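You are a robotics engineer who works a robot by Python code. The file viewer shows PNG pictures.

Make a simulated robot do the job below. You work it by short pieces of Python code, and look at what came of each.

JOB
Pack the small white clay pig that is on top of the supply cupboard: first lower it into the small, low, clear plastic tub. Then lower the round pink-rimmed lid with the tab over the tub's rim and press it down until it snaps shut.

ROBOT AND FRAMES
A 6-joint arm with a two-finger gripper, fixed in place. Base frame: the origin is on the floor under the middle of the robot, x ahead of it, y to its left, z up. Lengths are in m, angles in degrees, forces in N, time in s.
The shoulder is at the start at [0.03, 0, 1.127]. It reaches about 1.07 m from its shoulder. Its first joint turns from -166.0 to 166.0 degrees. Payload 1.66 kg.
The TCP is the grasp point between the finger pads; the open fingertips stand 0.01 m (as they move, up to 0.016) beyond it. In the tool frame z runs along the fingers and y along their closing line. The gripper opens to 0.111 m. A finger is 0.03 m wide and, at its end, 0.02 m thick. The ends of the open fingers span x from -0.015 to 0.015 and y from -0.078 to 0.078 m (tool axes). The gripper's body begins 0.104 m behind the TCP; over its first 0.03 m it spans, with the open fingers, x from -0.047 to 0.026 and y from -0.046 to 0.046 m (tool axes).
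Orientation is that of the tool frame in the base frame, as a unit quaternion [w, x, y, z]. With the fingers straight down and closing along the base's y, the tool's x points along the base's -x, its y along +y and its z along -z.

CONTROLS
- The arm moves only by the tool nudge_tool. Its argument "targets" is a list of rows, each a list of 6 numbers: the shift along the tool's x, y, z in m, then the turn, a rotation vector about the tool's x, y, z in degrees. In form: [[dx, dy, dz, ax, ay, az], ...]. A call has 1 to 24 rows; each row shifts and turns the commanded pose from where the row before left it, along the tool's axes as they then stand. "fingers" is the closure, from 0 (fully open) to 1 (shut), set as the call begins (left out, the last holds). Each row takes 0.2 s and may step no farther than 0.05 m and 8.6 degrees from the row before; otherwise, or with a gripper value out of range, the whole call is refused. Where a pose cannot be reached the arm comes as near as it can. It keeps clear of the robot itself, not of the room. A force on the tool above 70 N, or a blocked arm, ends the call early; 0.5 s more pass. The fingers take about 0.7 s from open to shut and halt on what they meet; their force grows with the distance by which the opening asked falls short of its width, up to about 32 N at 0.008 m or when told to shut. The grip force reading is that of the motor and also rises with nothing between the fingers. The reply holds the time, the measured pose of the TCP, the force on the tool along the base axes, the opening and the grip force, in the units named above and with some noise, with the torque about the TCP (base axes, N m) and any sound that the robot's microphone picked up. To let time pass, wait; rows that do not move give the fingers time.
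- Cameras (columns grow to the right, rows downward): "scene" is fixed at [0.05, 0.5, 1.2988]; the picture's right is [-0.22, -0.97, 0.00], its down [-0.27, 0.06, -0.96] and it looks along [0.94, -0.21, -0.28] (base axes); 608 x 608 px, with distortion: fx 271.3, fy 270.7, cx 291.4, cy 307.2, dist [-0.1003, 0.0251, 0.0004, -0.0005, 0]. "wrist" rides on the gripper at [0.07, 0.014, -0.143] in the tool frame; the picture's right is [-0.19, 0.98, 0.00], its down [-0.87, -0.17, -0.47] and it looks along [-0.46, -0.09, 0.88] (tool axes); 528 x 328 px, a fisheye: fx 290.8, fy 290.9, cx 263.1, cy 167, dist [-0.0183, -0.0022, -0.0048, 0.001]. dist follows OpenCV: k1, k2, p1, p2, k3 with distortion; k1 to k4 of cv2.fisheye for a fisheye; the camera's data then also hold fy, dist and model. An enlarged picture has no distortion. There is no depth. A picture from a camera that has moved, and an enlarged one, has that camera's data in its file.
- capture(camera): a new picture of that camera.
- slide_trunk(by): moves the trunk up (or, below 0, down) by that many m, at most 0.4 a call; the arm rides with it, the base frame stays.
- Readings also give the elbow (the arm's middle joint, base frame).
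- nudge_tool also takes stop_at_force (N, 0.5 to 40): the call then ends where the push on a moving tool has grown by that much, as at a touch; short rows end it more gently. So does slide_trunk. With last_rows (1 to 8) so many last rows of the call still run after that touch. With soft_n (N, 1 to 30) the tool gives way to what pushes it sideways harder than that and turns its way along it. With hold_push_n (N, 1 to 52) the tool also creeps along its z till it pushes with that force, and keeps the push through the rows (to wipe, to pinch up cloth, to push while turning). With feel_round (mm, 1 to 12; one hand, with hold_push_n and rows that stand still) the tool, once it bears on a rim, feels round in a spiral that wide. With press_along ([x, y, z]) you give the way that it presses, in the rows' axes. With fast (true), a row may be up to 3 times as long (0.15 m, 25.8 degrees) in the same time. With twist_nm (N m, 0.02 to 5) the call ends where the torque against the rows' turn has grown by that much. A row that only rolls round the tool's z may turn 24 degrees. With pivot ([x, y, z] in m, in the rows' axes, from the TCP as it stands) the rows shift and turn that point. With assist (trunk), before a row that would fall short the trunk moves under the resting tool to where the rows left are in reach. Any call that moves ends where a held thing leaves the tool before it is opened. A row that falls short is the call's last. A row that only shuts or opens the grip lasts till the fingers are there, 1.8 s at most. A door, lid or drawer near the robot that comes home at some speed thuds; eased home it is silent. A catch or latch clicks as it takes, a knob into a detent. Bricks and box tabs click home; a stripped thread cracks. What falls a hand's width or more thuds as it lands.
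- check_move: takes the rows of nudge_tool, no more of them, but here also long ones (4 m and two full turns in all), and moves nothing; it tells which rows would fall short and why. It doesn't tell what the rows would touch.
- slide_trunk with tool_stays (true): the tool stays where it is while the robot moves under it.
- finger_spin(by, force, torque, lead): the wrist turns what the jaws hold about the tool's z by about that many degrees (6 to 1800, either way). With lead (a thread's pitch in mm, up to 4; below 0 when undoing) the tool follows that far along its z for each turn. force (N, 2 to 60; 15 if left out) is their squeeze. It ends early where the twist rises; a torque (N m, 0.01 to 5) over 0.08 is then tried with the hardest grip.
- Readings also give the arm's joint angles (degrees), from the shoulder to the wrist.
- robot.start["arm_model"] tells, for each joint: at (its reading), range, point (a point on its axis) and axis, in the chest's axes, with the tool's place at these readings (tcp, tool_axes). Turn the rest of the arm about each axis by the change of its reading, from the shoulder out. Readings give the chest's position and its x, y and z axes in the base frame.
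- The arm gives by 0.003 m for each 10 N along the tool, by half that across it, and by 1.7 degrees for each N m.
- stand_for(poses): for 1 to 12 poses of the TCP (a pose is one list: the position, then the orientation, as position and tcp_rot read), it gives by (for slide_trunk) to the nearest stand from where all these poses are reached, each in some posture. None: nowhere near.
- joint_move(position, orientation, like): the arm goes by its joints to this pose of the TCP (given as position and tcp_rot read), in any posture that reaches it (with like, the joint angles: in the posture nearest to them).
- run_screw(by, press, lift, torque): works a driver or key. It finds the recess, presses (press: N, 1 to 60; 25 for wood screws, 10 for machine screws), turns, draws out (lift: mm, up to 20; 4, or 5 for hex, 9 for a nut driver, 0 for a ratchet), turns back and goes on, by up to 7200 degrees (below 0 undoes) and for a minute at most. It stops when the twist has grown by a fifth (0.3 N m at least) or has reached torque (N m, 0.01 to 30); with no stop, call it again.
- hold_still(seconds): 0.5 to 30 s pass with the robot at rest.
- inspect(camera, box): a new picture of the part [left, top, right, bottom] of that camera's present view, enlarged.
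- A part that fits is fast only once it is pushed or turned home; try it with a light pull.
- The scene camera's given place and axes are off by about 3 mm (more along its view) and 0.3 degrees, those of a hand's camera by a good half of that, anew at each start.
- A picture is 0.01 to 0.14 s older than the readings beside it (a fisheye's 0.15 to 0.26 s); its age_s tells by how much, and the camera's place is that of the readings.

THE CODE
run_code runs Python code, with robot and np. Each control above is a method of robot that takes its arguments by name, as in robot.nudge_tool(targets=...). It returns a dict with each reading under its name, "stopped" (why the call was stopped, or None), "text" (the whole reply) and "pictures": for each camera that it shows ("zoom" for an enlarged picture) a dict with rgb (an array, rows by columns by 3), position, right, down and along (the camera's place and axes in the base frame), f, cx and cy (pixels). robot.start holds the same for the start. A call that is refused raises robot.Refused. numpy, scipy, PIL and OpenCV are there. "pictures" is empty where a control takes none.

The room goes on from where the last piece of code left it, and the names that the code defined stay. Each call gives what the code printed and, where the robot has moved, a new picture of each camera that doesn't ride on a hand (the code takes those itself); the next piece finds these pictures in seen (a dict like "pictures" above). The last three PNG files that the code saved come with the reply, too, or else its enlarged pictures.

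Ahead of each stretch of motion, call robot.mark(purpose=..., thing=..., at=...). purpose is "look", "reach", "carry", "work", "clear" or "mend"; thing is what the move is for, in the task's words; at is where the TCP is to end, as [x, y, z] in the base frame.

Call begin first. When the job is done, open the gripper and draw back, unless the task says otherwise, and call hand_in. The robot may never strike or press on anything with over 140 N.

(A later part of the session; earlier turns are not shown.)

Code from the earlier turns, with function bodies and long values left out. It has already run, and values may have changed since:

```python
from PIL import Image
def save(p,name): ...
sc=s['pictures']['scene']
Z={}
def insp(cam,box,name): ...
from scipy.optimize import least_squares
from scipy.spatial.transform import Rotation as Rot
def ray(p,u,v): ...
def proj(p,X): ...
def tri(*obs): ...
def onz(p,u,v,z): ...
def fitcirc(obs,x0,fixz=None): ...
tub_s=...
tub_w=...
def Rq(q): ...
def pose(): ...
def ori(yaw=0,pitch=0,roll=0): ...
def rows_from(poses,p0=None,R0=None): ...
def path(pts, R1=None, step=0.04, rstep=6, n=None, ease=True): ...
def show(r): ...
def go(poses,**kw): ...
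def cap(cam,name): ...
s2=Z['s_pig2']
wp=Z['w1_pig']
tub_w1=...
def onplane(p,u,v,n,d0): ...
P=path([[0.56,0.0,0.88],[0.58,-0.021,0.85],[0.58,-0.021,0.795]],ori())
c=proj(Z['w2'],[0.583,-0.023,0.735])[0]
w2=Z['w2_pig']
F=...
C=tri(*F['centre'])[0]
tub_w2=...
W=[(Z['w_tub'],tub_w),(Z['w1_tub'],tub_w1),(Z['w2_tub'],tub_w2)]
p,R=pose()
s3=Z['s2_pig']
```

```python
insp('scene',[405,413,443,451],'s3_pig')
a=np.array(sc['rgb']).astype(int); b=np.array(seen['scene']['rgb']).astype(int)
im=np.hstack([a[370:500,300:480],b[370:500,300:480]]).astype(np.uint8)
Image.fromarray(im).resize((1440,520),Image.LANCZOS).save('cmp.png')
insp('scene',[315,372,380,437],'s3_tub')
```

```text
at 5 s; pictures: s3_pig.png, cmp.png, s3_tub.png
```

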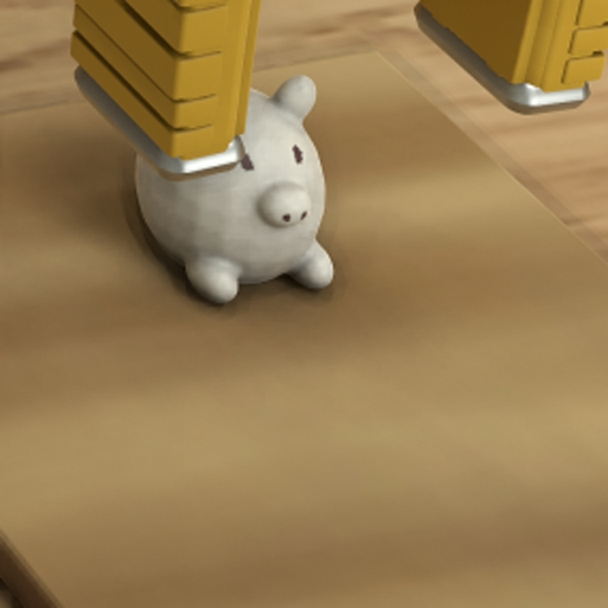

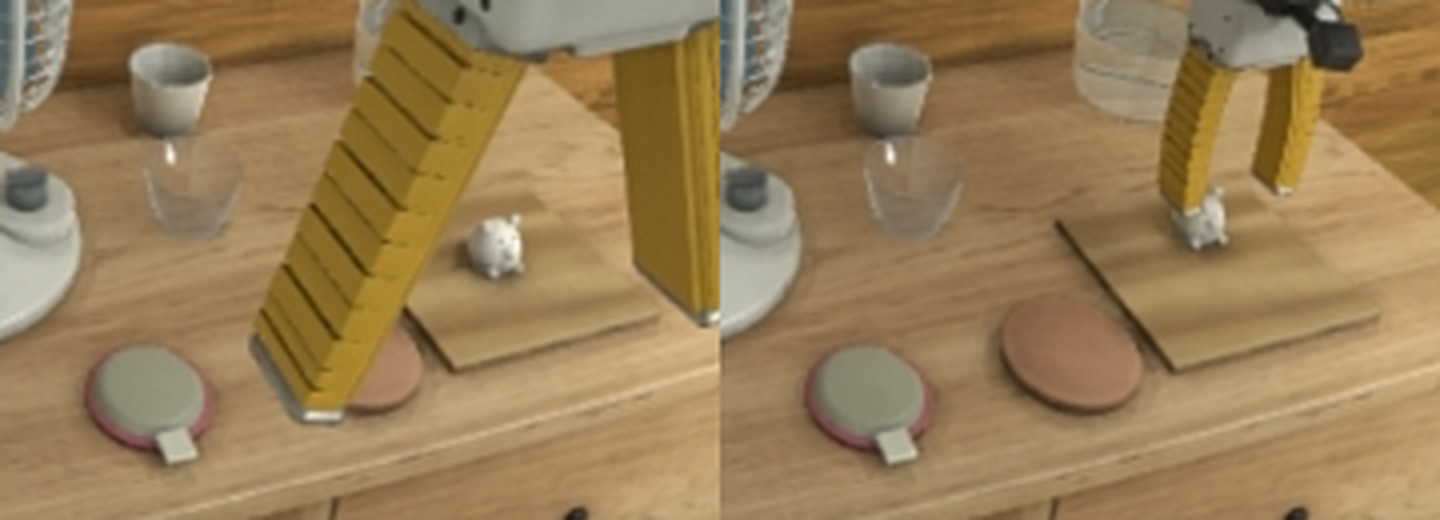

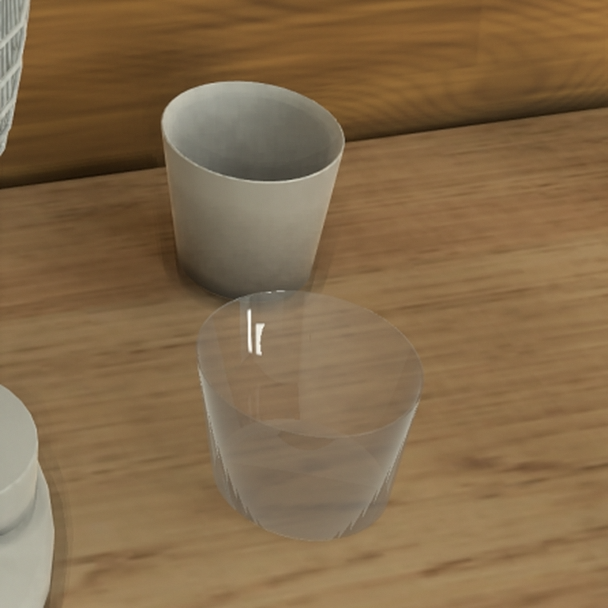

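```python
s4=Z['s3_pig']
F2={'eyeR':[(s4,297,154),(w2,207,264)],
'nosL':[(s4,287,217),(w2,261,168)],
'nosR':[(s4,304,215),(w2,228,173)],
'earR':[(s4,299,92),(w2,165,360)],
'footL':[(s4,216,283),(w2,332,147)],
'footR':[(s4,315,269),(w2,168,168)],
'centre':[(s4,230,186),(w2,265,284)]}
for k,o in F2.items(): print(k,tri(*o))
C=tri(*F2['centre'])[0]
print('radius',137/w2['f']*((C-w2['position'])@w2['along']))
insp('wrist',[125,15,185,75],'w2_bc2')
insp('wrist',[345,150,415,220],'w2_bc4')
insp('scene',[380,415,470,470],'s3_board')
print(Z['s3_board']['rgb'].shape)
```

```text
eyeR (array([ 0.5889, -0.0274,  0.7552]), [0.0003, 0.0003])
nosL (array([ 0.5804, -0.0191,  0.7485]), [0.0002, 0.0002])
nosR (array([ 0.5804, -0.0232,  0.7482]), [0.0002, 0.0002])
earR (array([ 0.5977, -0.034 ,  0.762 ]), [0.0005, 0.0005])
footL (array([ 0.5866, -0.0103,  0.7286]), [0.0001, 0.0001])
footR (array([ 0.5851, -0.0325,  0.7291]), [0.0, 0.0])
centre (array([ 0.5997, -0.0221,  0.7396]), [0.0, 0.0])
radius 0.018172450045372116
(608, 608, 3)
at 5 s; pictures: w2_bc2.png, w2_bc4.png, s3_board.png
```

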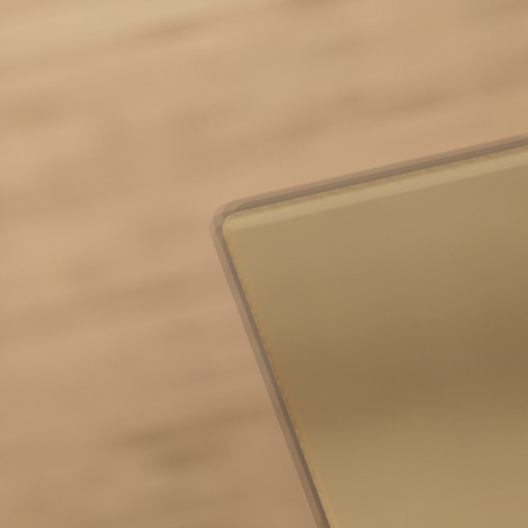

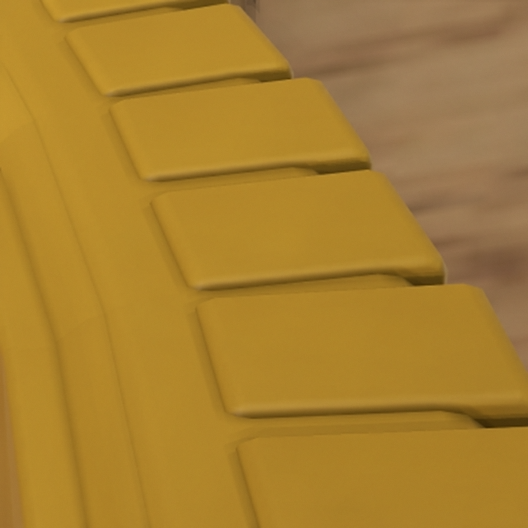

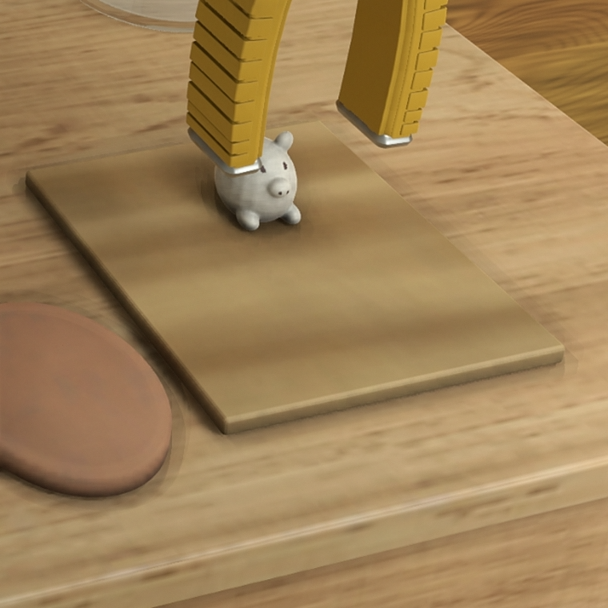

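```python
for nm,p_,uv in [('t0',s2,(293,290)),('t2.3',Z['s_hand'],(289,446)),('t4.6',s4,(230,186))]: print(nm,onz(p_,*uv,0.7396))
print('w1',onz(wp,238,279,0.7396), tri((Z['s_hand'],289,446),(wp,238,279)))
print('eye t2.3',tri((Z['s_hand'],297,438),(wp,237,273)))
print('board corner2',tri((Z['w2_bc2'],225,218),(Z['s3_board'],563,347)))
print('board corner1',tri((Z['w1'],227,137),(Z['s3_board'],226,419)),tri((Z['w1'],227,137),(Z['s3_board'],226,419),(Z['w_all'],40,139)))
print('ear tips',onz(w2,141,362,0.762),onz(w2,395,335,0.762),'body sides',onz(w2,128,295,0.7396),onz(w2,402,272,0.7396))
print('body front/back',onz(w2,255,152,0.7396),onz(w2,272,417,0.7396))
```

```text
t0 [ 0.5712 -0.0143  0.7396]
t2.3 [ 0.5712 -0.0143  0.7396]
t4.6 [ 0.5997 -0.0221  0.7396]
w1 [ 0.5777 -0.0185  0.7396] (array([ 0.5839, -0.0249,  0.7275]), [0.0014, 0.0014])
eye t2.3 (array([ 0.5711, -0.0161,  0.7456]), [0.0016, 0.0016])
board corner2 (array([ 0.4962, -0.097 ,  0.7243]), [0.0002, 0.0002])
board corner1 (array([0.5028, 0.0662, 0.7182]), [0.001, 0.001]) (array([0.5031, 0.0672, 0.7186]), [0.0005, 0.0019, 0.0019])
ear tips [ 0.5969 -0.0372  0.762 ] [ 0.5991 -0.0065  0.762 ] body sides [ 0.5978 -0.0403  0.7396] [ 0.6014 -0.004   0.7396]
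body front/back [ 0.5813 -0.02    0.7396] [ 0.6197 -0.0247  0.7396]
at 5 s; pictures: none, as the robot has not moved
```

```python
robot.mark(purpose='reach',thing='small white clay pig',at=[0.598,-0.022,0.767])
P=path([[0.596,-0.022,0.792],[0.5985,-0.022,0.767]],ori(yaw=-4),n=4)
r=go(P,fingers=0.55)
cap('wrist','w3')
insp('wrist',[205,100,325,220],'w3_pig')
insp('scene',[403,405,443,445],'s5_pig')
```

```text
{'stopped': None, 't': 5.9, 'position': [0.602, -0.0218, 0.7669], 'tcp_rot': [-0.001, 0.033, 0.999, -0.003], 'wrist_force': [-0.6, -0.8, 0.7], 'wrist_torque': [0.01, -0.01, -0.03], 'gripper_width': 0.0504, 'grasp_force': 1.6}
   joints allow a turn about the tool's z of [170.0, -170.0]
at 6 s; pictures: scene, w3.png, w3_pig.png, s5_pig.png
```

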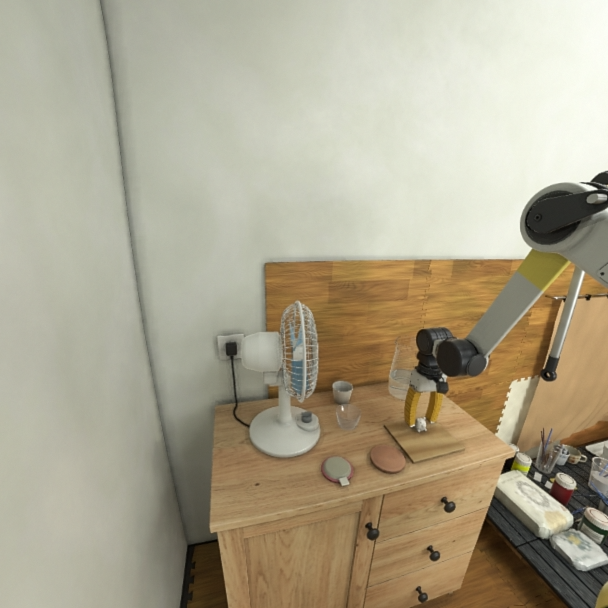

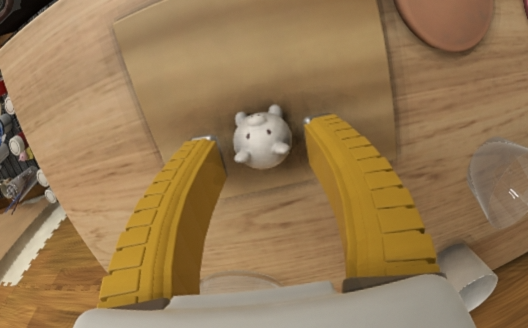

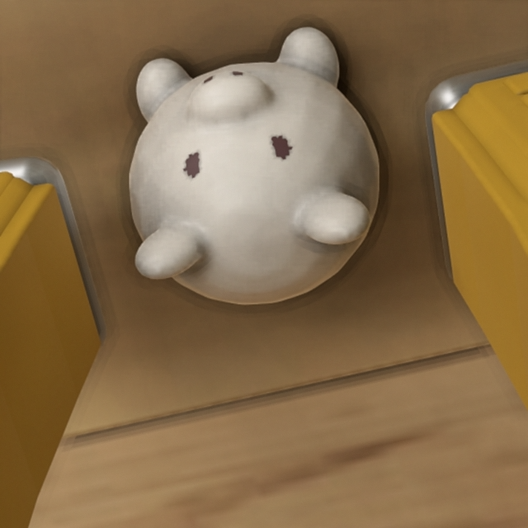

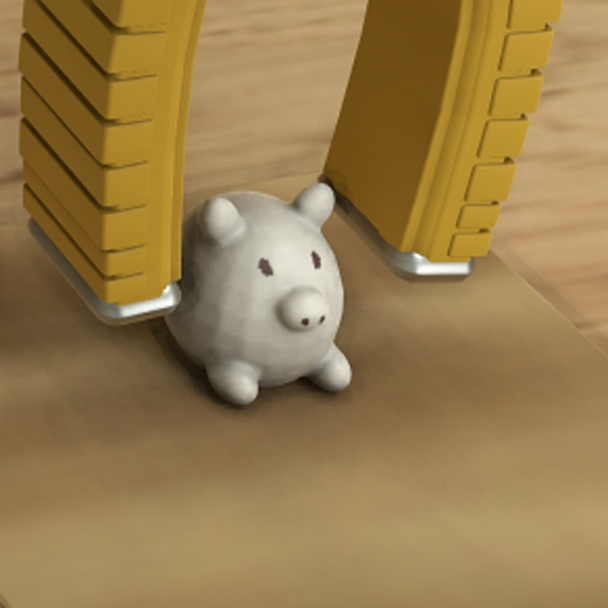

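```python
w3=Z['w3_pig'];s5=Z['s5_pig']
for k,o in {'eyeL':[(s5,265,267),(w3,281,147)],'eyeR':[(s5,316,259),(w3,192,165)],'earL':[(s5,219,212),(w3,345,219)],'earR':[(s5,319,197),(w3,158,258)],'footL':[(s5,235,383),(w3,309,54)],'tipL inner front':[(s5,177,300),(w3,433,100)],'tipR inner front':[(s5,400,272),(w3,52,168)],'tipR inner back':[(s5,325,192),(w3,104,335)],'centre':[(s5,254,288),(w3,255,182)]}.items(): print(k,tri(*o))
print(tri((w2,304,251),(w3,281,147)))
```

```text
eyeL (array([ 0.5909, -0.0157,  0.7547]), [0.0007, 0.0007])
eyeR (array([ 0.5906, -0.0279,  0.7546]), [0.0006, 0.0006])
earL (array([ 0.5992, -0.0094,  0.7633]), [0.0009, 0.0009])
earR (array([ 0.5996, -0.0348,  0.7617]), [0.0006, 0.0006])
footL (array([ 0.5876, -0.01  ,  0.7289]), [0.0005, 0.0005])
tipL inner front (array([0.5908, 0.0053, 0.7507]), [0.0009, 0.0009])
tipR inner front (array([ 0.5883, -0.0478,  0.7491]), [0.0004, 0.0004])
tipR inner back (array([ 0.6149, -0.0497,  0.7489]), [0.0016, 0.0016])
centre (array([ 0.6003, -0.0221,  0.7406]), [0.0011, 0.0011])
(array([ 0.6003, -0.0169,  0.7306]), [0.0006, 0.0006])
at 6 s; pictures: none, as the robot has not moved
```

```python
r=robot.nudge_tool(targets=[[0,0,0,0,0,0]],fingers=0.77); show(r)
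cap('wrist','w4')
insp('wrist',[205,100,325,220],'w4_pig')
insp('scene',[403,405,443,445],'s6_pig')
```

```text
{'stopped': None, 't': 6.7, 'position': [0.602, -0.0219, 0.767], 'tcp_rot': [-0.001, 0.033, 0.999, -0.003], 'wrist_force': [-0.2, -0.3, -0.2], 'wrist_torque': [-0.02, -0.01, 0.02], 'gripper_width': 0.0261, 'grasp_force': 1.7}
   mean force [0.19, -0.06, -0.16]
   joints allow a turn about the tool's z of [170.0, -170.0]
at 7 s; pictures: scene, w4.png, w4_pig.png, s6_pig.png
```

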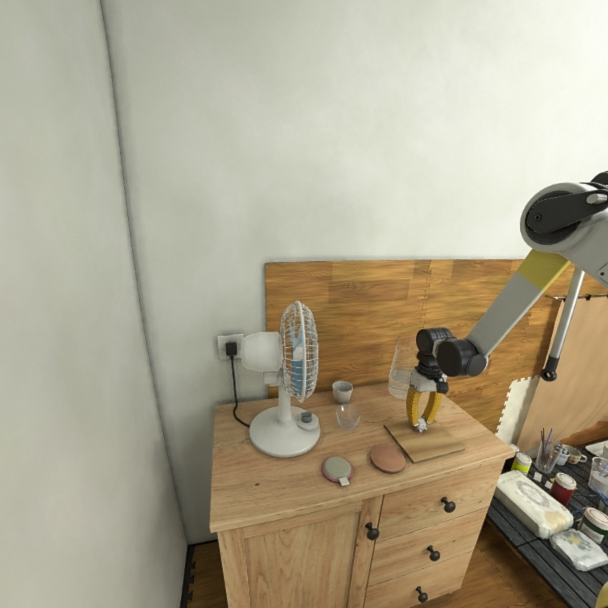

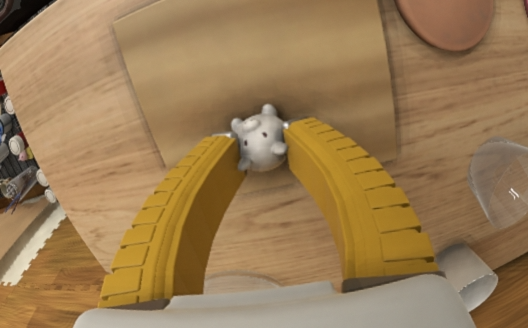

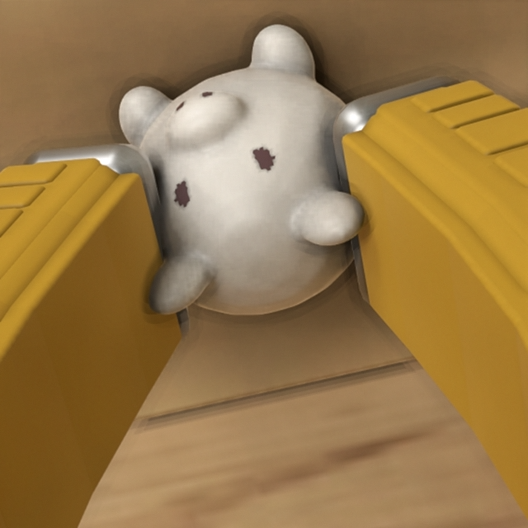

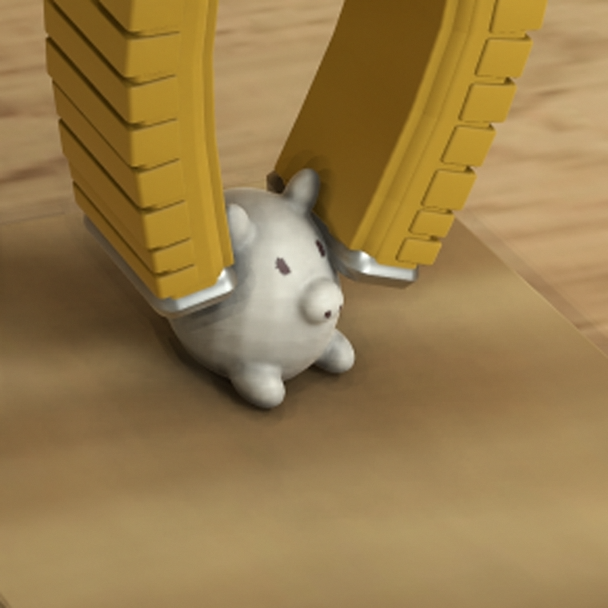

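```python
w4=Z['w4_pig'];s6=Z['s6_pig'];p,R=pose()
def totool(X): return R.inv().apply(X-p)
n=R.apply([1,0,0]); d0=n@p+0.015
for nm,pts in [('+y inner',[(336,125),(343,137),(400,180),(460,245),(527,325)]),('-y inner',[(148,160),(138,175),(90,230),(40,300),(0,365)]),('+y outer',[(455,80),(475,82),(527,110)]),('-y outer',[(28,157),(0,170)])]:
    print(nm,[totool(onplane(w4,*uv,n,d0))[1:].round(4).tolist() for uv in pts])
for k,o in {'eyeL':[(s6,283,265),(w4,263,158)],'eyeR':[(s6,321,248),(w4,181,194)],'earR':[(s6,305,183),(w4,170,295)],'earL':[(s6,235,218),(w4,335,216)],'footL':[(s6,262,385),(w4,281,52)],'footR':[(s6,338,353),(w4,143,112)],'tipL':[(s6,231,285),(w4,338,126)],'tipR':[(s6,346,266),(w4,140,155)]}.items():
    X,e=tri(*o); print(k,X,e,totool(X))
```

```text
+y inner [[0.0137, 0.0059], [0.0143, 0.0013], [0.0198, -0.0148], [0.0239, -0.0331], [0.0272, -0.0502]]
-y inner [[-0.0108, 0.0055], [-0.0118, 0.0009], [-0.0162, -0.0135], [-0.0197, -0.0293], [-0.0217, -0.0417]]
+y outer [[0.0301, 0.0144], [0.0324, 0.0123], [0.0367, -0.0007]]
-y outer [[-0.0284, 0.0148], [-0.0318, 0.0118]]
eyeL [ 0.5908 -0.0188  0.7554] [0.0016, 0.0016] [0.0114 0.0024 0.0116]
eyeR [ 0.5936 -0.0309  0.7548] [0.0012, 0.0012] [ 0.0077 -0.0094  0.0123]
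earR [ 0.605  -0.0352  0.7614] [0.0011, 0.0011] [-0.0039 -0.013   0.0057]
earL [ 0.5974 -0.0109  0.7637] [0.0018, 0.0018] [0.0053 0.0107 0.0033]
footL [ 0.5855 -0.0143  0.7297] [0.001, 0.001] [0.0169 0.0068 0.0373]
footR [ 0.5898 -0.0369  0.7293] [0.0006, 0.0006] [ 0.0111 -0.0156  0.0378]
tipL [ 0.5909 -0.0078  0.7517] [0.0008, 0.0008] [0.012  0.0135 0.0152]
tipR [ 0.5884 -0.0343  0.753 ] [0.0001, 0.0001] [ 0.0127 -0.0132  0.0141]
at 7 s; pictures: none, as the robot has not moved
```

```python
robot.mark(purpose='mend',thing='small white clay pig',at=[0.601,-0.022,0.756])
r=robot.nudge_tool(targets=[[0,0,0,0,0,0],[0,0,0.001,0,0,0],[0.0007,0,0.005,0,0,0],[0.0007,0,0.005,0,0,0]],fingers=0.58); show(r)
robot.mark(purpose='reach',thing='small white clay pig',at=[0.601,-0.022,0.756])
r=robot.nudge_tool(targets=[[0,0,0,0,0,0]],fingers=0.725); show(r)
cap('wrist','w5')
insp('wrist',[205,100,325,220],'w5_pig')
insp('scene',[403,405,443,445],'s7_pig')
```

```text
{'stopped': None, 't': 8.3, 'position': [0.6012, -0.0217, 0.7554], 'tcp_rot': [-0.001, 0.033, 0.999, -0.003], 'wrist_force': [-0.3, 0.2, 0.3], 'wrist_torque': [0.02, -0.02, 0.01], 'gripper_width': 0.0468, 'grasp_force': 1.5}
   joints allow a turn about the tool's z of [170.0, -170.0]
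{'stopped': None, 't': 9.1, 'position': [0.6012, -0.0218, 0.7555], 'tcp_rot': [0.0, 0.032, 0.999, -0.004], 'wrist_force': [-0.1, -0.6, -0.7], 'wrist_torque': [-0.03, -0.02, 0.01], 'gripper_width': 0.0327, 'grasp_force': 5.1}
   mean force [0.15, -0.06, -0.17]
   joints allow a turn about the tool's z of [170.0, -170.0]
at 9 s; pictures: scene, w5.png, w5_pig.png, s7_pig.png
```

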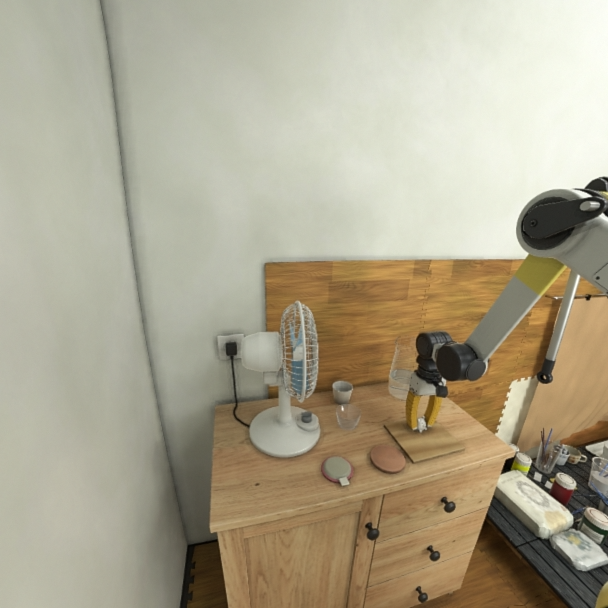

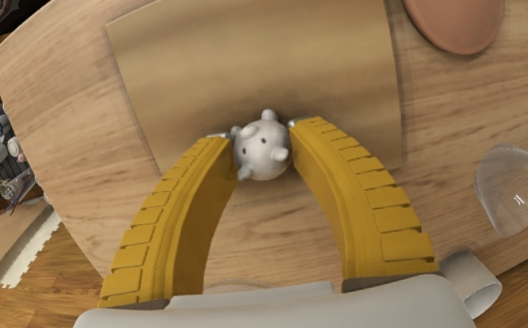

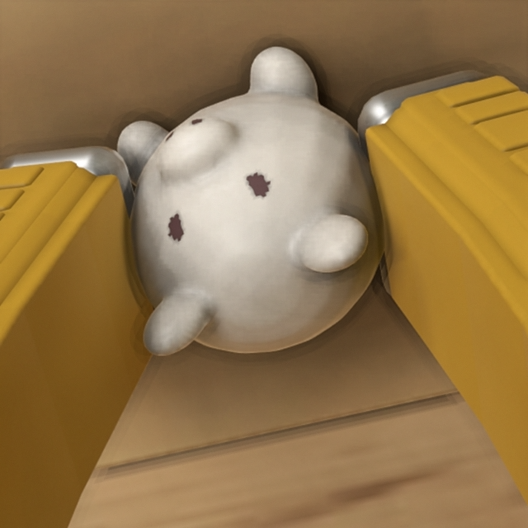

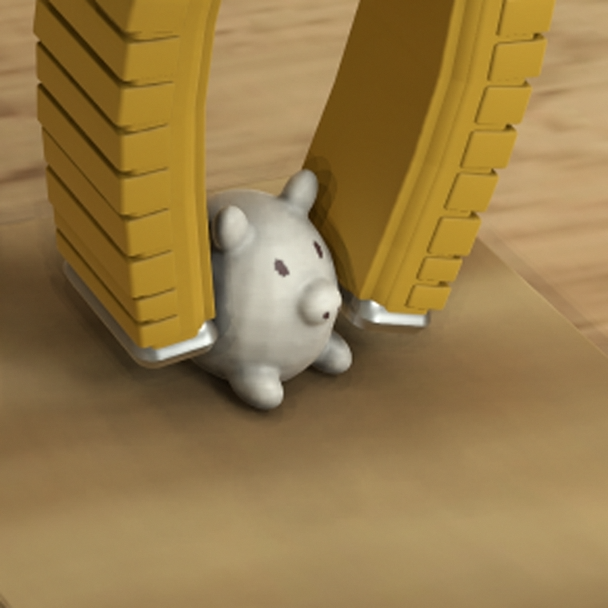

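```python
sf=Z['s_fan']
for nm,uv in dict(front=(265,190),ringtop=(212,57),ringbot=(222,319),stem=(178,370),hub=(255,180)).items():
    print(nm,[onplane(sf,*uv,[1,0,0],x).round(3).tolist() for x in (0.62,0.70,0.76)])
print('carafe',onz(sc,402,392,0.718),onz(sc,388,385,0.718))
insp('wrist',[448,130,528,245],'w5_tub')
cap('scene','s7')
im=Image.fromarray(Z['w1']['rgb']).crop((400,200,528,328)).resize((512,512),Image.LANCZOS); im.save('fanw1.png')
print(tri((Z['w1'],447,262),(sc,318,352)))
```

```text
front [[0.62, 0.301, 1.008], [0.7, 0.273, 0.967], [0.76, 0.252, 0.937]]
ringtop [[0.62, 0.354, 1.141], [0.7, 0.333, 1.119], [0.76, 0.318, 1.102]]
ringbot [[0.62, 0.342, 0.873], [0.7, 0.319, 0.814], [0.76, 0.303, 0.769]]
stem [[0.62, 0.386, 0.822], [0.7, 0.37, 0.755], [0.76, 0.358, 0.705]]
hub [[0.62, 0.311, 1.019], [0.7, 0.285, 0.98], [0.76, 0.265, 0.951]]
carafe [ 0.793  -0.0939  0.718 ] [ 0.8493 -0.0689  0.718 ]
(array([0.6128, 0.2876, 0.9588]), [0.0497, 0.0497])
at 9 s; pictures: w5_tub.png, s7.png, fanw1.png
```

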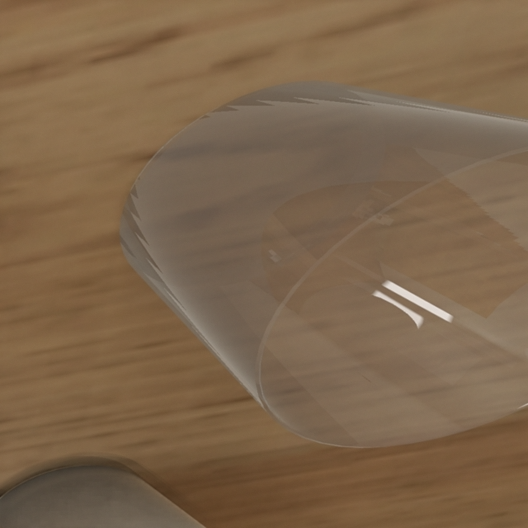

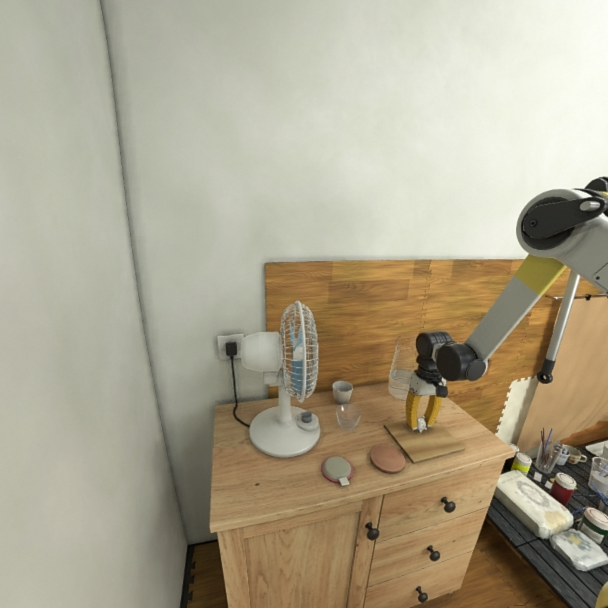

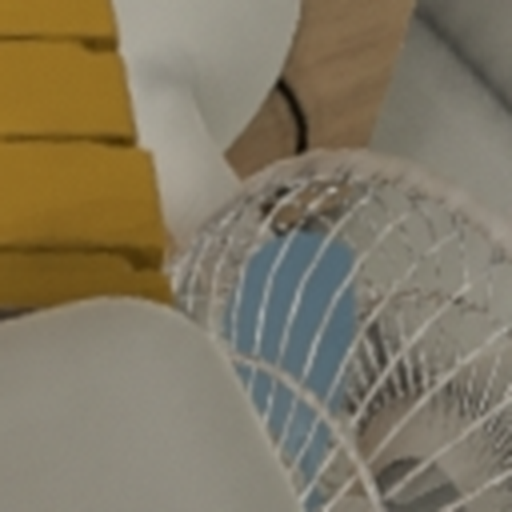

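```python
print('wrist left face',onplane(Z['s7'],427,345,[1,0,0],0.601)-pose()[0])
robot.mark(purpose='carry',thing='small white clay pig',at=[0.686,0.176,0.783])
p,R=pose()
P=path([[p[0],p[1],0.85],[0.66,0.12,0.85],[0.685,0.174,0.822]],R,step=0.035)
r=go(P)
cap('wrist','w6')
insp('wrist',[185,60,345,220],'w6_tub')
insp('scene',[315,372,380,437],'s8_tub')
```

```text
wrist left face [-0.0002  0.0236  0.2483]
{'stopped': None, 't': 11.6, 'position': [0.6845, 0.1735, 0.8224], 'tcp_rot': [-0.003, 0.033, 0.999, -0.001], 'wrist_force': [-0.2, 0.5, -0.7], 'wrist_torque': [0.03, 0.0, -0.02], 'gripper_width': 0.0327, 'grasp_force': 4.1}
   joints allow a turn about the tool's z of [150.0, -190.0]
at 12 s; pictures: scene, w6.png, w6_tub.png, s8_tub.png
```

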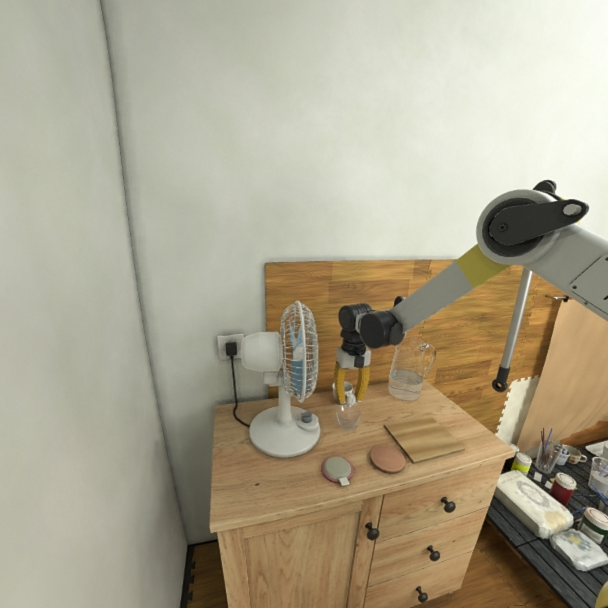

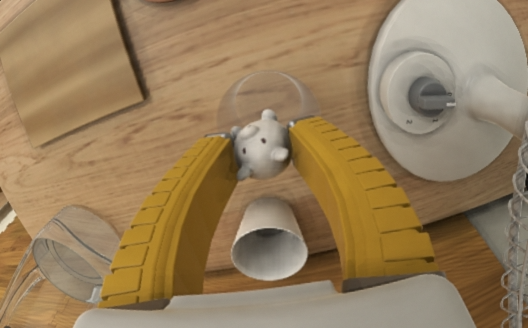

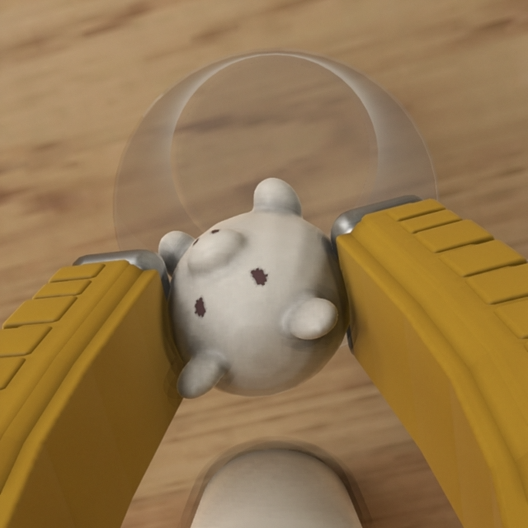

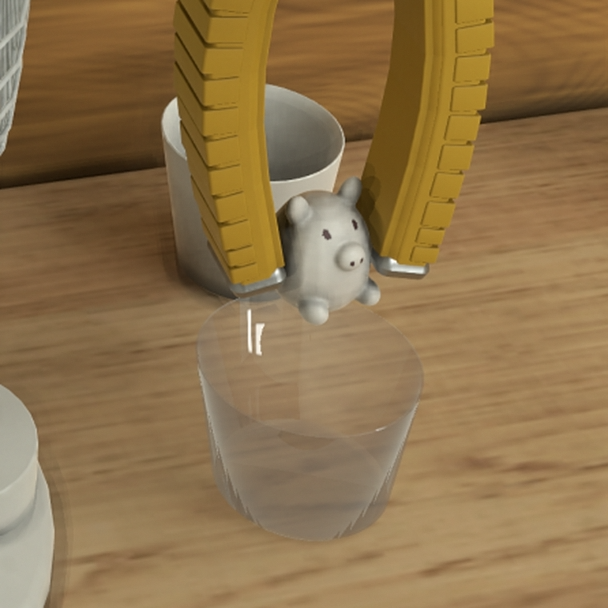

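```python
w6=Z['w6_tub'];s8=Z['s8_tub']
tub_w6=[(116,235),(114,200),(122,162),(143,120),(175,86),(220,60),(275,51),(330,58),(378,83),(412,120),(432,162),(438,195)]
tub_w5=[(527,151),(470,166),(410,192),(350,232),(300,280),(268,330),(258,375),(268,412),(305,438),(360,447),(430,438),(490,419)]
print('w6+s',fitcirc([(w6,tub_w6),(Z['s_tub'],tub_s)],[0.68,0.18,0.77,0.03]))
print('w6+w5+w2',fitcirc([(w6,tub_w6),(Z['w5_tub'],tub_w5),(Z['w2_tub'],tub_w2)],[0.68,0.18,0.77,0.03]))
print('all',fitcirc([(w6,tub_w6),(Z['w5_tub'],tub_w5),(Z['w2_tub'],tub_w2),(Z['s_tub'],tub_s),(Z['w1_tub'],tub_w1)],[0.68,0.18,0.77,0.03]))
for z in (0.76,0.765,0.77):
    for nm,o in [('w6',(w6,tub_w6)),('w5',(Z['w5_tub'],tub_w5)),('w2',(Z['w2_tub'],tub_w2)),('s',(Z['s_tub'],tub_s))]:
        x,e=fitcirc([o],[0.68,0.18,z,0.03],fixz=z); print(z,nm,x[[0,1,3]],round(e,4))
bot_w6=[(172,160),(178,115),(205,78),(240,59),(275,54),(320,62),(355,90),(376,135),(377,175),(195,220)]
print('bottom',fitcirc([(w6,bot_w6),(Z['s_tub'],[(216,485),(235,512),(270,533),(315,541),(355,535),(383,512)])],[0.68,0.18,0.72,0.03]))
p,R=pose()
for k,o in {'tipL':[(s8,284,274),(w6,334,228)],'tipR':[(s8,384,268),(w6,158,255)],'tipL out':[(s8,240,290),(w6,418,197)],'tipR out':[(s8,430,272),(w6,77,260)],'footL':[(s8,315,310),(w6,276,200)],'eyeL':[(s8,326,234),(w6,259,276)]}.items():
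    X,e=tri(*o); print(k,X,e,totool(X))
```

```text
w6+s (array([0.6824, 0.1772, 0.7666, 0.0374]), np.float64(0.0006578058461461429))
w6+w5+w2 (array([0.6826, 0.177 , 0.7664, 0.0373]), np.float64(0.002060242749398294))
all (array([0.6835, 0.1763, 0.7668, 0.0375]), np.float64(0.002364886561110789))
0.76 w6 [0.6862 0.1771 0.0395] 0.0001
0.76 w5 [0.6921 0.1891 0.0402] 0.0003
0.76 w2 [0.6864 0.1816 0.0387] 0.0003
0.76 s [0.6899 0.1727 0.0378] 0.0004
0.765 w6 [0.6845 0.1774 0.0386] 0.0001
0.765 w5 [0.6863 0.1822 0.0388] 0.0003
0.765 w2 [0.6815 0.1763 0.0376] 0.0003
0.765 s [0.684  0.1757 0.0374] 0.0004
0.77 w6 [0.6828 0.1778 0.0376] 0.0001
0.77 w5 [0.6805 0.1753 0.0373] 0.0003
0.77 w2 [0.6765 0.171  0.0366] 0.0003
0.77 s [0.678  0.1787 0.0371] 0.0004
bottom (array([0.683 , 0.1776, 0.7179, 0.0294]), np.float64(0.0005910075458106281))
tipL [0.6745 0.191  0.8081] [0.0005, 0.0005] [0.011  0.0169 0.0143]
tipR [0.6714 0.1569 0.8073] [0.0003, 0.0003] [ 0.0119 -0.0174  0.0152]
tipL out [0.6732 0.2073 0.8057] [0.0001, 0.0001] [0.0134 0.0331 0.0167]
tipR out [0.6693 0.1408 0.8047] [0.0005, 0.0005] [ 0.0129 -0.0336  0.0178]
footL [0.6704 0.181  0.7956] [0.0005, 0.0005] [0.0144 0.0066 0.0269]
eyeL [0.6755 0.1763 0.8205] [0.0006, 0.0006] [0.0092 0.0022 0.002 ]
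at 12 s; pictures: none, as the robot has not moved
```

```python
p,R=pose()
P=path([[0.6835,0.1772,0.81],[0.6835,0.1772,0.7868]],R,n=5)
r=go(P,stop_at_force=2.5)
cap('wrist','w7')
insp('wrist',[185,70,345,230],'w7_tub')
insp('scene',[325,390,372,437],'s9_tub')
```

```text
{'stopped': None, 't': 13.4, 'position': [0.683, 0.1785, 0.7881], 'tcp_rot': [-0.002, 0.033, 0.999, 0.0], 'wrist_force': [-0.3, 0.4, -0.8], 'wrist_torque': [0.01, -0.01, 0.02], 'gripper_width': 0.0327, 'grasp_force': 4.6}
   joints allow a turn about the tool's z of [150.0, -190.0]
at 13 s; pictures: scene, w7.png, w7_tub.png, s9_tub.png
```

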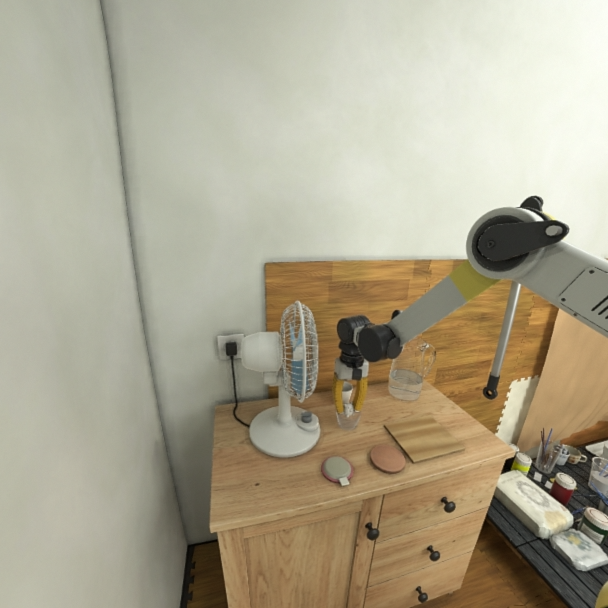

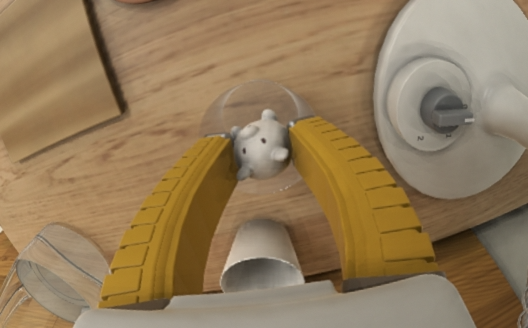

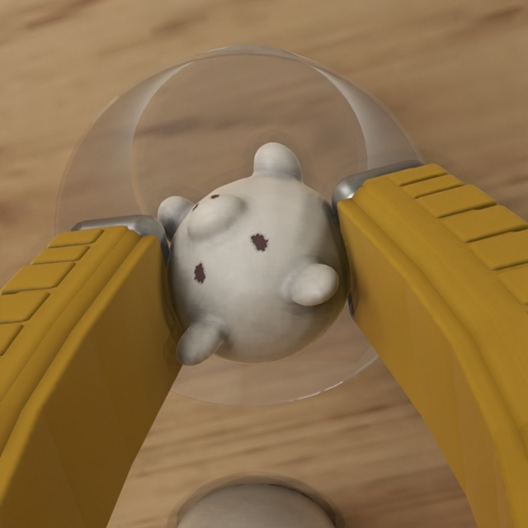

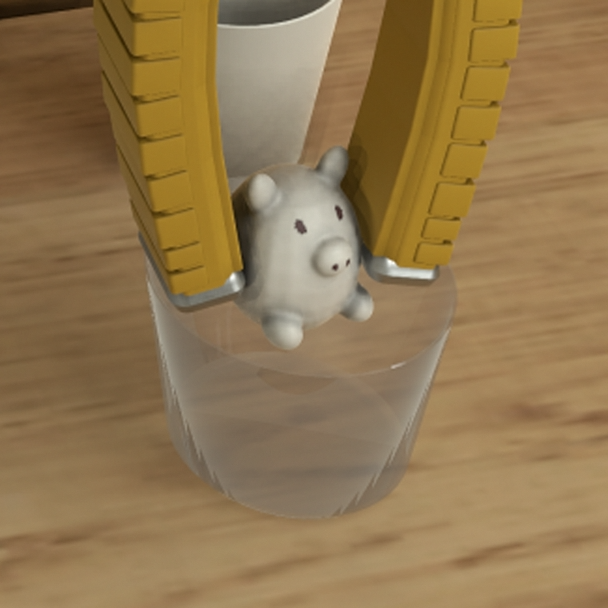

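```python
robot.mark(purpose='clear',thing='small white clay pig',at=[0.683,0.178,0.788])
r=robot.nudge_tool(targets=[[0,0,0.0008,0,0,0],[0,0,0,0,0,0],[0,0,0,0,0,0],[0,0,0,0,0,0]],fingers=0.61); show(r); print(r['text'])
cap('wrist','w8')
insp('wrist',[185,65,345,225],'w8_tub')
insp('scene',[325,390,372,437],'s10_tub')
```

```text
{'stopped': None, 't': 14.8, 'position': [0.6829, 0.1784, 0.7882], 'tcp_rot': [-0.002, 0.033, 0.999, 0.0], 'wrist_force': [-0.2, 0.2, -1.2], 'wrist_torque': [0.05, -0.02, 0.0], 'gripper_width': 0.0437, 'grasp_force': 1.7}
   mean force [-0.1, 0.03, -0.07]
   joints allow a turn about the tool's z of [150.0, -190.0]
t: 14.8
position: [0.6829, 0.1784, 0.7882]
tcp_rot: [-0.002, 0.033, 0.999, 0.0]
wrist_force: [-0.2, 0.2, -1.2]
mean force: [-0.1, 0.03, -0.07]
wrist_torque: [0.05, -0.02, 0.0]
gripper_width: 0.0437
grasp_force: 1.7
joint angles: [-15.3, 64.8, 0.0, 136.2, 0.0, 90.2, 19.1]
elbow: [0.3552, 0.0887, 1.2863]
joints allow a turn about the tool's z of: [150.0, -190.0]
trunk travel left (down, up): [-0.125, 0.465]
chest position: [0.0004, 0.0004, 1.1278]
chest axes: [[1.0, 0.0, 0.0], [0.0, 1.0, 0.0], [0.0, 0.0, 1.0]]
at 15 s; pictures: scene, w8.png, w8_tub.png, s10_tub.png
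```

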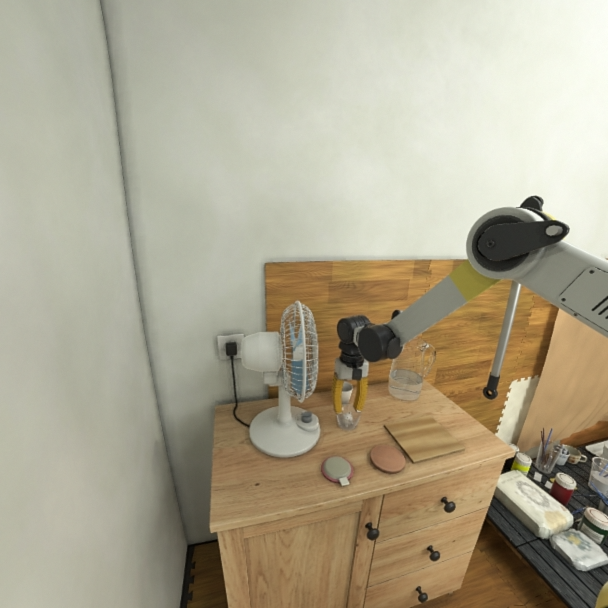

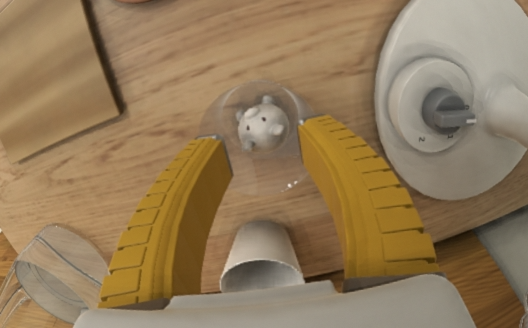

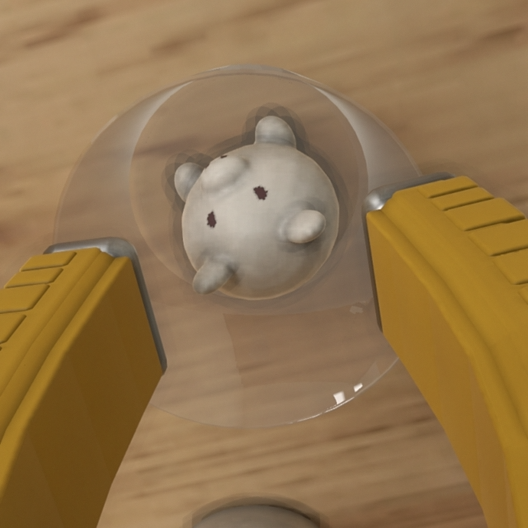

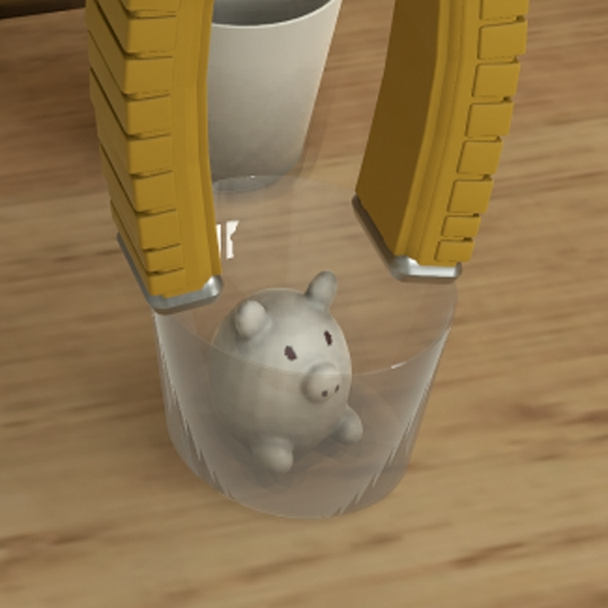

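```python
w8=Z['w8_tub'];s10=Z['s10_tub']
tub_w8=[(54,240),(62,195),(85,150),(120,112),(170,82),(215,67),(255,64),(300,75),(350,100),(395,137),(420,172),(395,364),(360,392),(320,414),(260,427),(200,423),(155,405)]
for z in (0.765,0.7675,0.77): print(z,fitcirc([(w8,tub_w8)],[0.68,0.18,z,0.03],fixz=z))
print(fitcirc([(w8,tub_w8),(w6,tub_w6),(Z['s_tub'],tub_s)],[0.68,0.18,0.77,0.03]))
print(fitcirc([(w8,tub_w8),(Z['w5_tub'],tub_w5)],[0.68,0.18,0.77,0.03]))
print('ear',tri((s10,322,283),(w8,206,282)),tri((s10,250,313),(w8,310,225)),'foot',tri((s10,278,455),(w8,274,131)))
insp('scene',[268,295,378,405],'s_ring')
Image.fromarray(Z['w1']['rgb']).crop((428,228,528,328)).resize((700,700),Image.LANCZOS).save('fanw1.png')
Image.fromarray(Z['w6']['rgb']).crop((368,100,528,328)).resize((560,798),Image.LANCZOS).save('fanw6.png')
```

```text
0.765 (array([0.6835, 0.177 , 0.7488, 0.039 ]), np.float64(0.0003335327042788452))
0.7675 (array([0.6824, 0.1773, 0.7826, 0.0384]), np.float64(0.0003285186828670584))
0.77 (array([0.6814, 0.1776, 0.7659, 0.0378]), np.float64(0.0003235046614558009))
(array([0.6826, 0.1772, 0.7666, 0.0379]), np.float64(0.0007952917221320194))
(array([0.6819, 0.1774, 0.7687, 0.038 ]), np.float64(0.0003591694015445034))
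ear (array([0.6884, 0.1668, 0.7567]), [0.0002, 0.0002]) (array([0.6802, 0.1907, 0.7587]), [0.0006, 0.0006]) foot (array([0.6681, 0.1867, 0.726 ]), [0.0006, 0.0006])
at 15 s; pictures: s_ring.png, fanw1.png, fanw6.png
```

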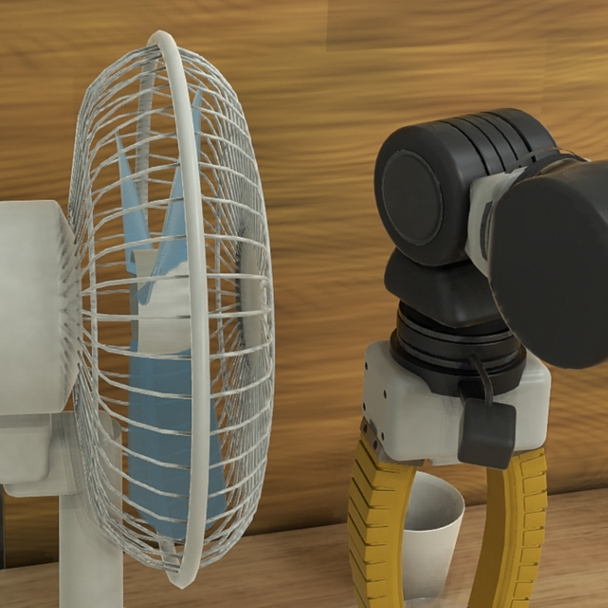

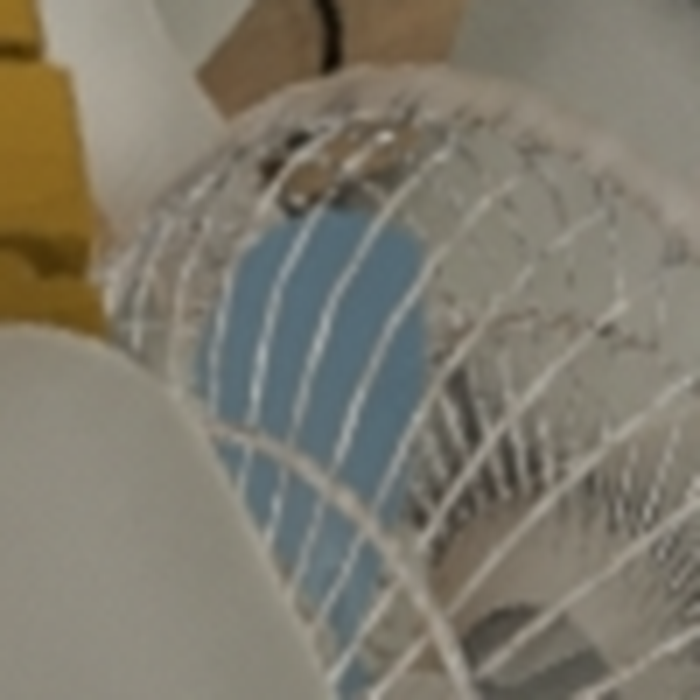

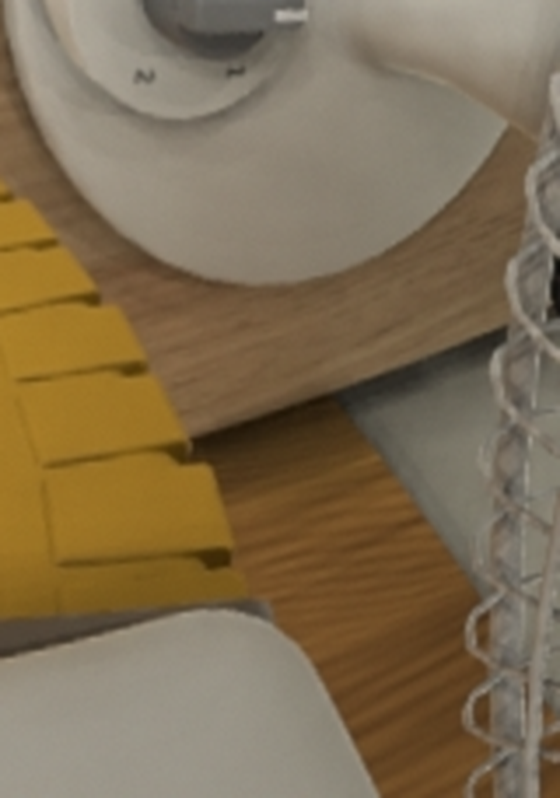

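```python
ringobs=[(Z['s_ring'],[(162,36),(178,80),(190,160),(198,280),(201,380),(198,480),(193,550),(183,582),(148,90),(141,170)]),
 (Z['w1'],[(428+u/7,228+v/7) for u,v in [(130,240),(200,165),(280,108),(400,82),(500,100),(600,155),(690,225)]]),
 (Z['w6'],[(368+u/3.5,100+v/3.5) for u,v in [(540,200),(520,400),(508,600),(505,780)]])]
def ringpts(x):
    t=np.linspace(0,2*np.pi,1500)
    Rr=Rot.from_euler('zx',[0,x[5]])
    Rr=Rot.from_euler('z',x[4])*Rot.from_euler('x',x[5])
    return x[:3]+Rr.apply(np.stack([x[3]*np.cos(t),0*t,x[3]*np.sin(t)],1))
def rres(x):
    Q=ringpts(x); out=[]
    for p_,pts in ringobs:
        for u,v in pts:
            o,d=ray(p_,u,v); D=Q-o; out.append(np.min(np.linalg.norm(D-np.outer(D@d,d),axis=1)))
    return np.array(out)
o=least_squares(rres,[0.70,0.32,0.96,0.15,0,0],x_scale=[.01,.01,.01,.01,.05,.05],diff_step=1e-3); print(o.x,o.fun)
Q=ringpts(o.x); print('nearest',Q[np.argmin(Q[:,0])])
fan=o.x
# hand extent in the scene view
p,R=pose()
for nm,uv,yy in [('wrist cyl far',(375,185),0.04)]: print(nm,onplane(Z['s_ring'],*uv,[0,1,0],p[1]+yy)-p)
```

```text
[ 0.6965  0.3327  0.9823  0.1298 -0.1333  0.0088] [0.0019 0.0004 0.0004 0.0009 0.0007 0.001  0.0001 0.0027 0.0011 0.0004
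 0.0026 0.001  0.0009 0.0001 0.0008 0.0019 0.0016 0.0007 0.0024 0.0021
 0.0001]
nearest [0.5678 0.35   0.9825]
wrist cyl far [0.0273 0.04   0.2405]
at 15 s; pictures: none, as the robot has not moved
```

```python
sr=Z['s_ring'];p,R=pose()
az=np.arctan2(p[1],p[0]-0.03); na=np.array([np.cos(az),np.sin(az),0]); ta=np.array([-np.sin(az),np.cos(az),0])
X=onplane(sr,412,198,na,na@p); print('face centre',(X-p)@ta,X[2]-p[2])
hl=(X-p)@ta
for uv in [(400,128),(374,185),(425,265),(465,190)]:
    Y=onplane(sr,*uv,ta,ta@p+hl-0.003); print(uv,(Y-p)@na,Y[2]-p[2])
for uv in [(385,275),(398,320),(363,350),(360,420)]:
    Y=onplane(sr,*uv,na,na@p); print('side',uv,(Y-p)@ta,Y[2]-p[2])
# cage front profile in the fan's frame
Rf=Rot.from_euler('z',fan[4]); nf=Rf.apply([0,-1,0]); tf=Rf.apply([1,0,0])
for uv in [(274,330),(262,200),(240,110),(215,70),(250,520),(225,555)]:
    Y=onplane(sr,*uv,tf,tf@fan[:3]); print('cage',uv,'depth',round((Y-fan[:3])@nf,4),'z',round(Y[2]-fan[2],4))
for rad in (0.125,0.115,0.1,0.07):
    pass
print(proj(sr,[fan[:3]+tf*-0.125+nf*0.02,fan[:3]+tf*-0.115+nf*0.03,fan[:3]+tf*-0.1+nf*0.04,fan[:3]+tf*-0.07+nf*0.045]))
lid_s=[(144,258),(155,212),(190,178),(235,161),(280,159),(340,174),(400,218),(430,262),(440,305)]
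for z in (0.72,0.724,0.728): print(z,fitcirc([(Z['s_lid'],lid_s)],[0.53,0.27,z,0.04],fixz=z)[0][[0,1,3]])
print('rim lower edge',[fitcirc([(Z['s_lid'],[(150,320),(175,362),(215,398),(265,420),(310,427),(420,382),(436,345)])],[0.53,0.27,z,0.04],fixz=z)[0][[0,1,3]] for z in (0.712,0.716,0.72)])
```

```text
face centre 0.0374333517178111 0.24726966074974932
(400, 128) 0.015709482556458303 0.2783015713642514
(374, 185) 0.033863585633040316 0.2421213404280076
(425, 265) -0.009102416571560499 0.21457885767507134
(465, 190) -0.03399796237165698 0.2624802020265016
side (385, 275) 0.05161639735730604 0.20927415560165996
side (398, 320) 0.04186038090213762 0.18266218211227137
side (363, 350) 0.06291975674381507 0.1711822787646865
side (360, 420) 0.0626237726786236 0.13211034647184783
cage (274, 330) depth 0.0552 z -0.0187
cage (262, 200) depth 0.0473 z 0.0518
cage (240, 110) depth 0.0353 z 0.0986
cage (215, 70) depth 0.0228 z 0.1191
cage (250, 520) depth 0.0455 z -0.128
cage (225, 555) depth 0.0326 z -0.1484
[[247.9856 427.9026]
 [267.2518 414.6567]
 [283.6456 396.1262]
 [281.745  363.0383]]
0.72 [0.5323 0.2705 0.04  ]
0.724 [0.529  0.2721 0.0397]
0.728 [0.5256 0.2736 0.0395]
rim lower edge [array([0.5354, 0.2687, 0.0405]), array([0.5321, 0.2703, 0.0402]), array([0.5287, 0.2719, 0.0399])]
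at 15 s; pictures: none, as the robot has not moved
```

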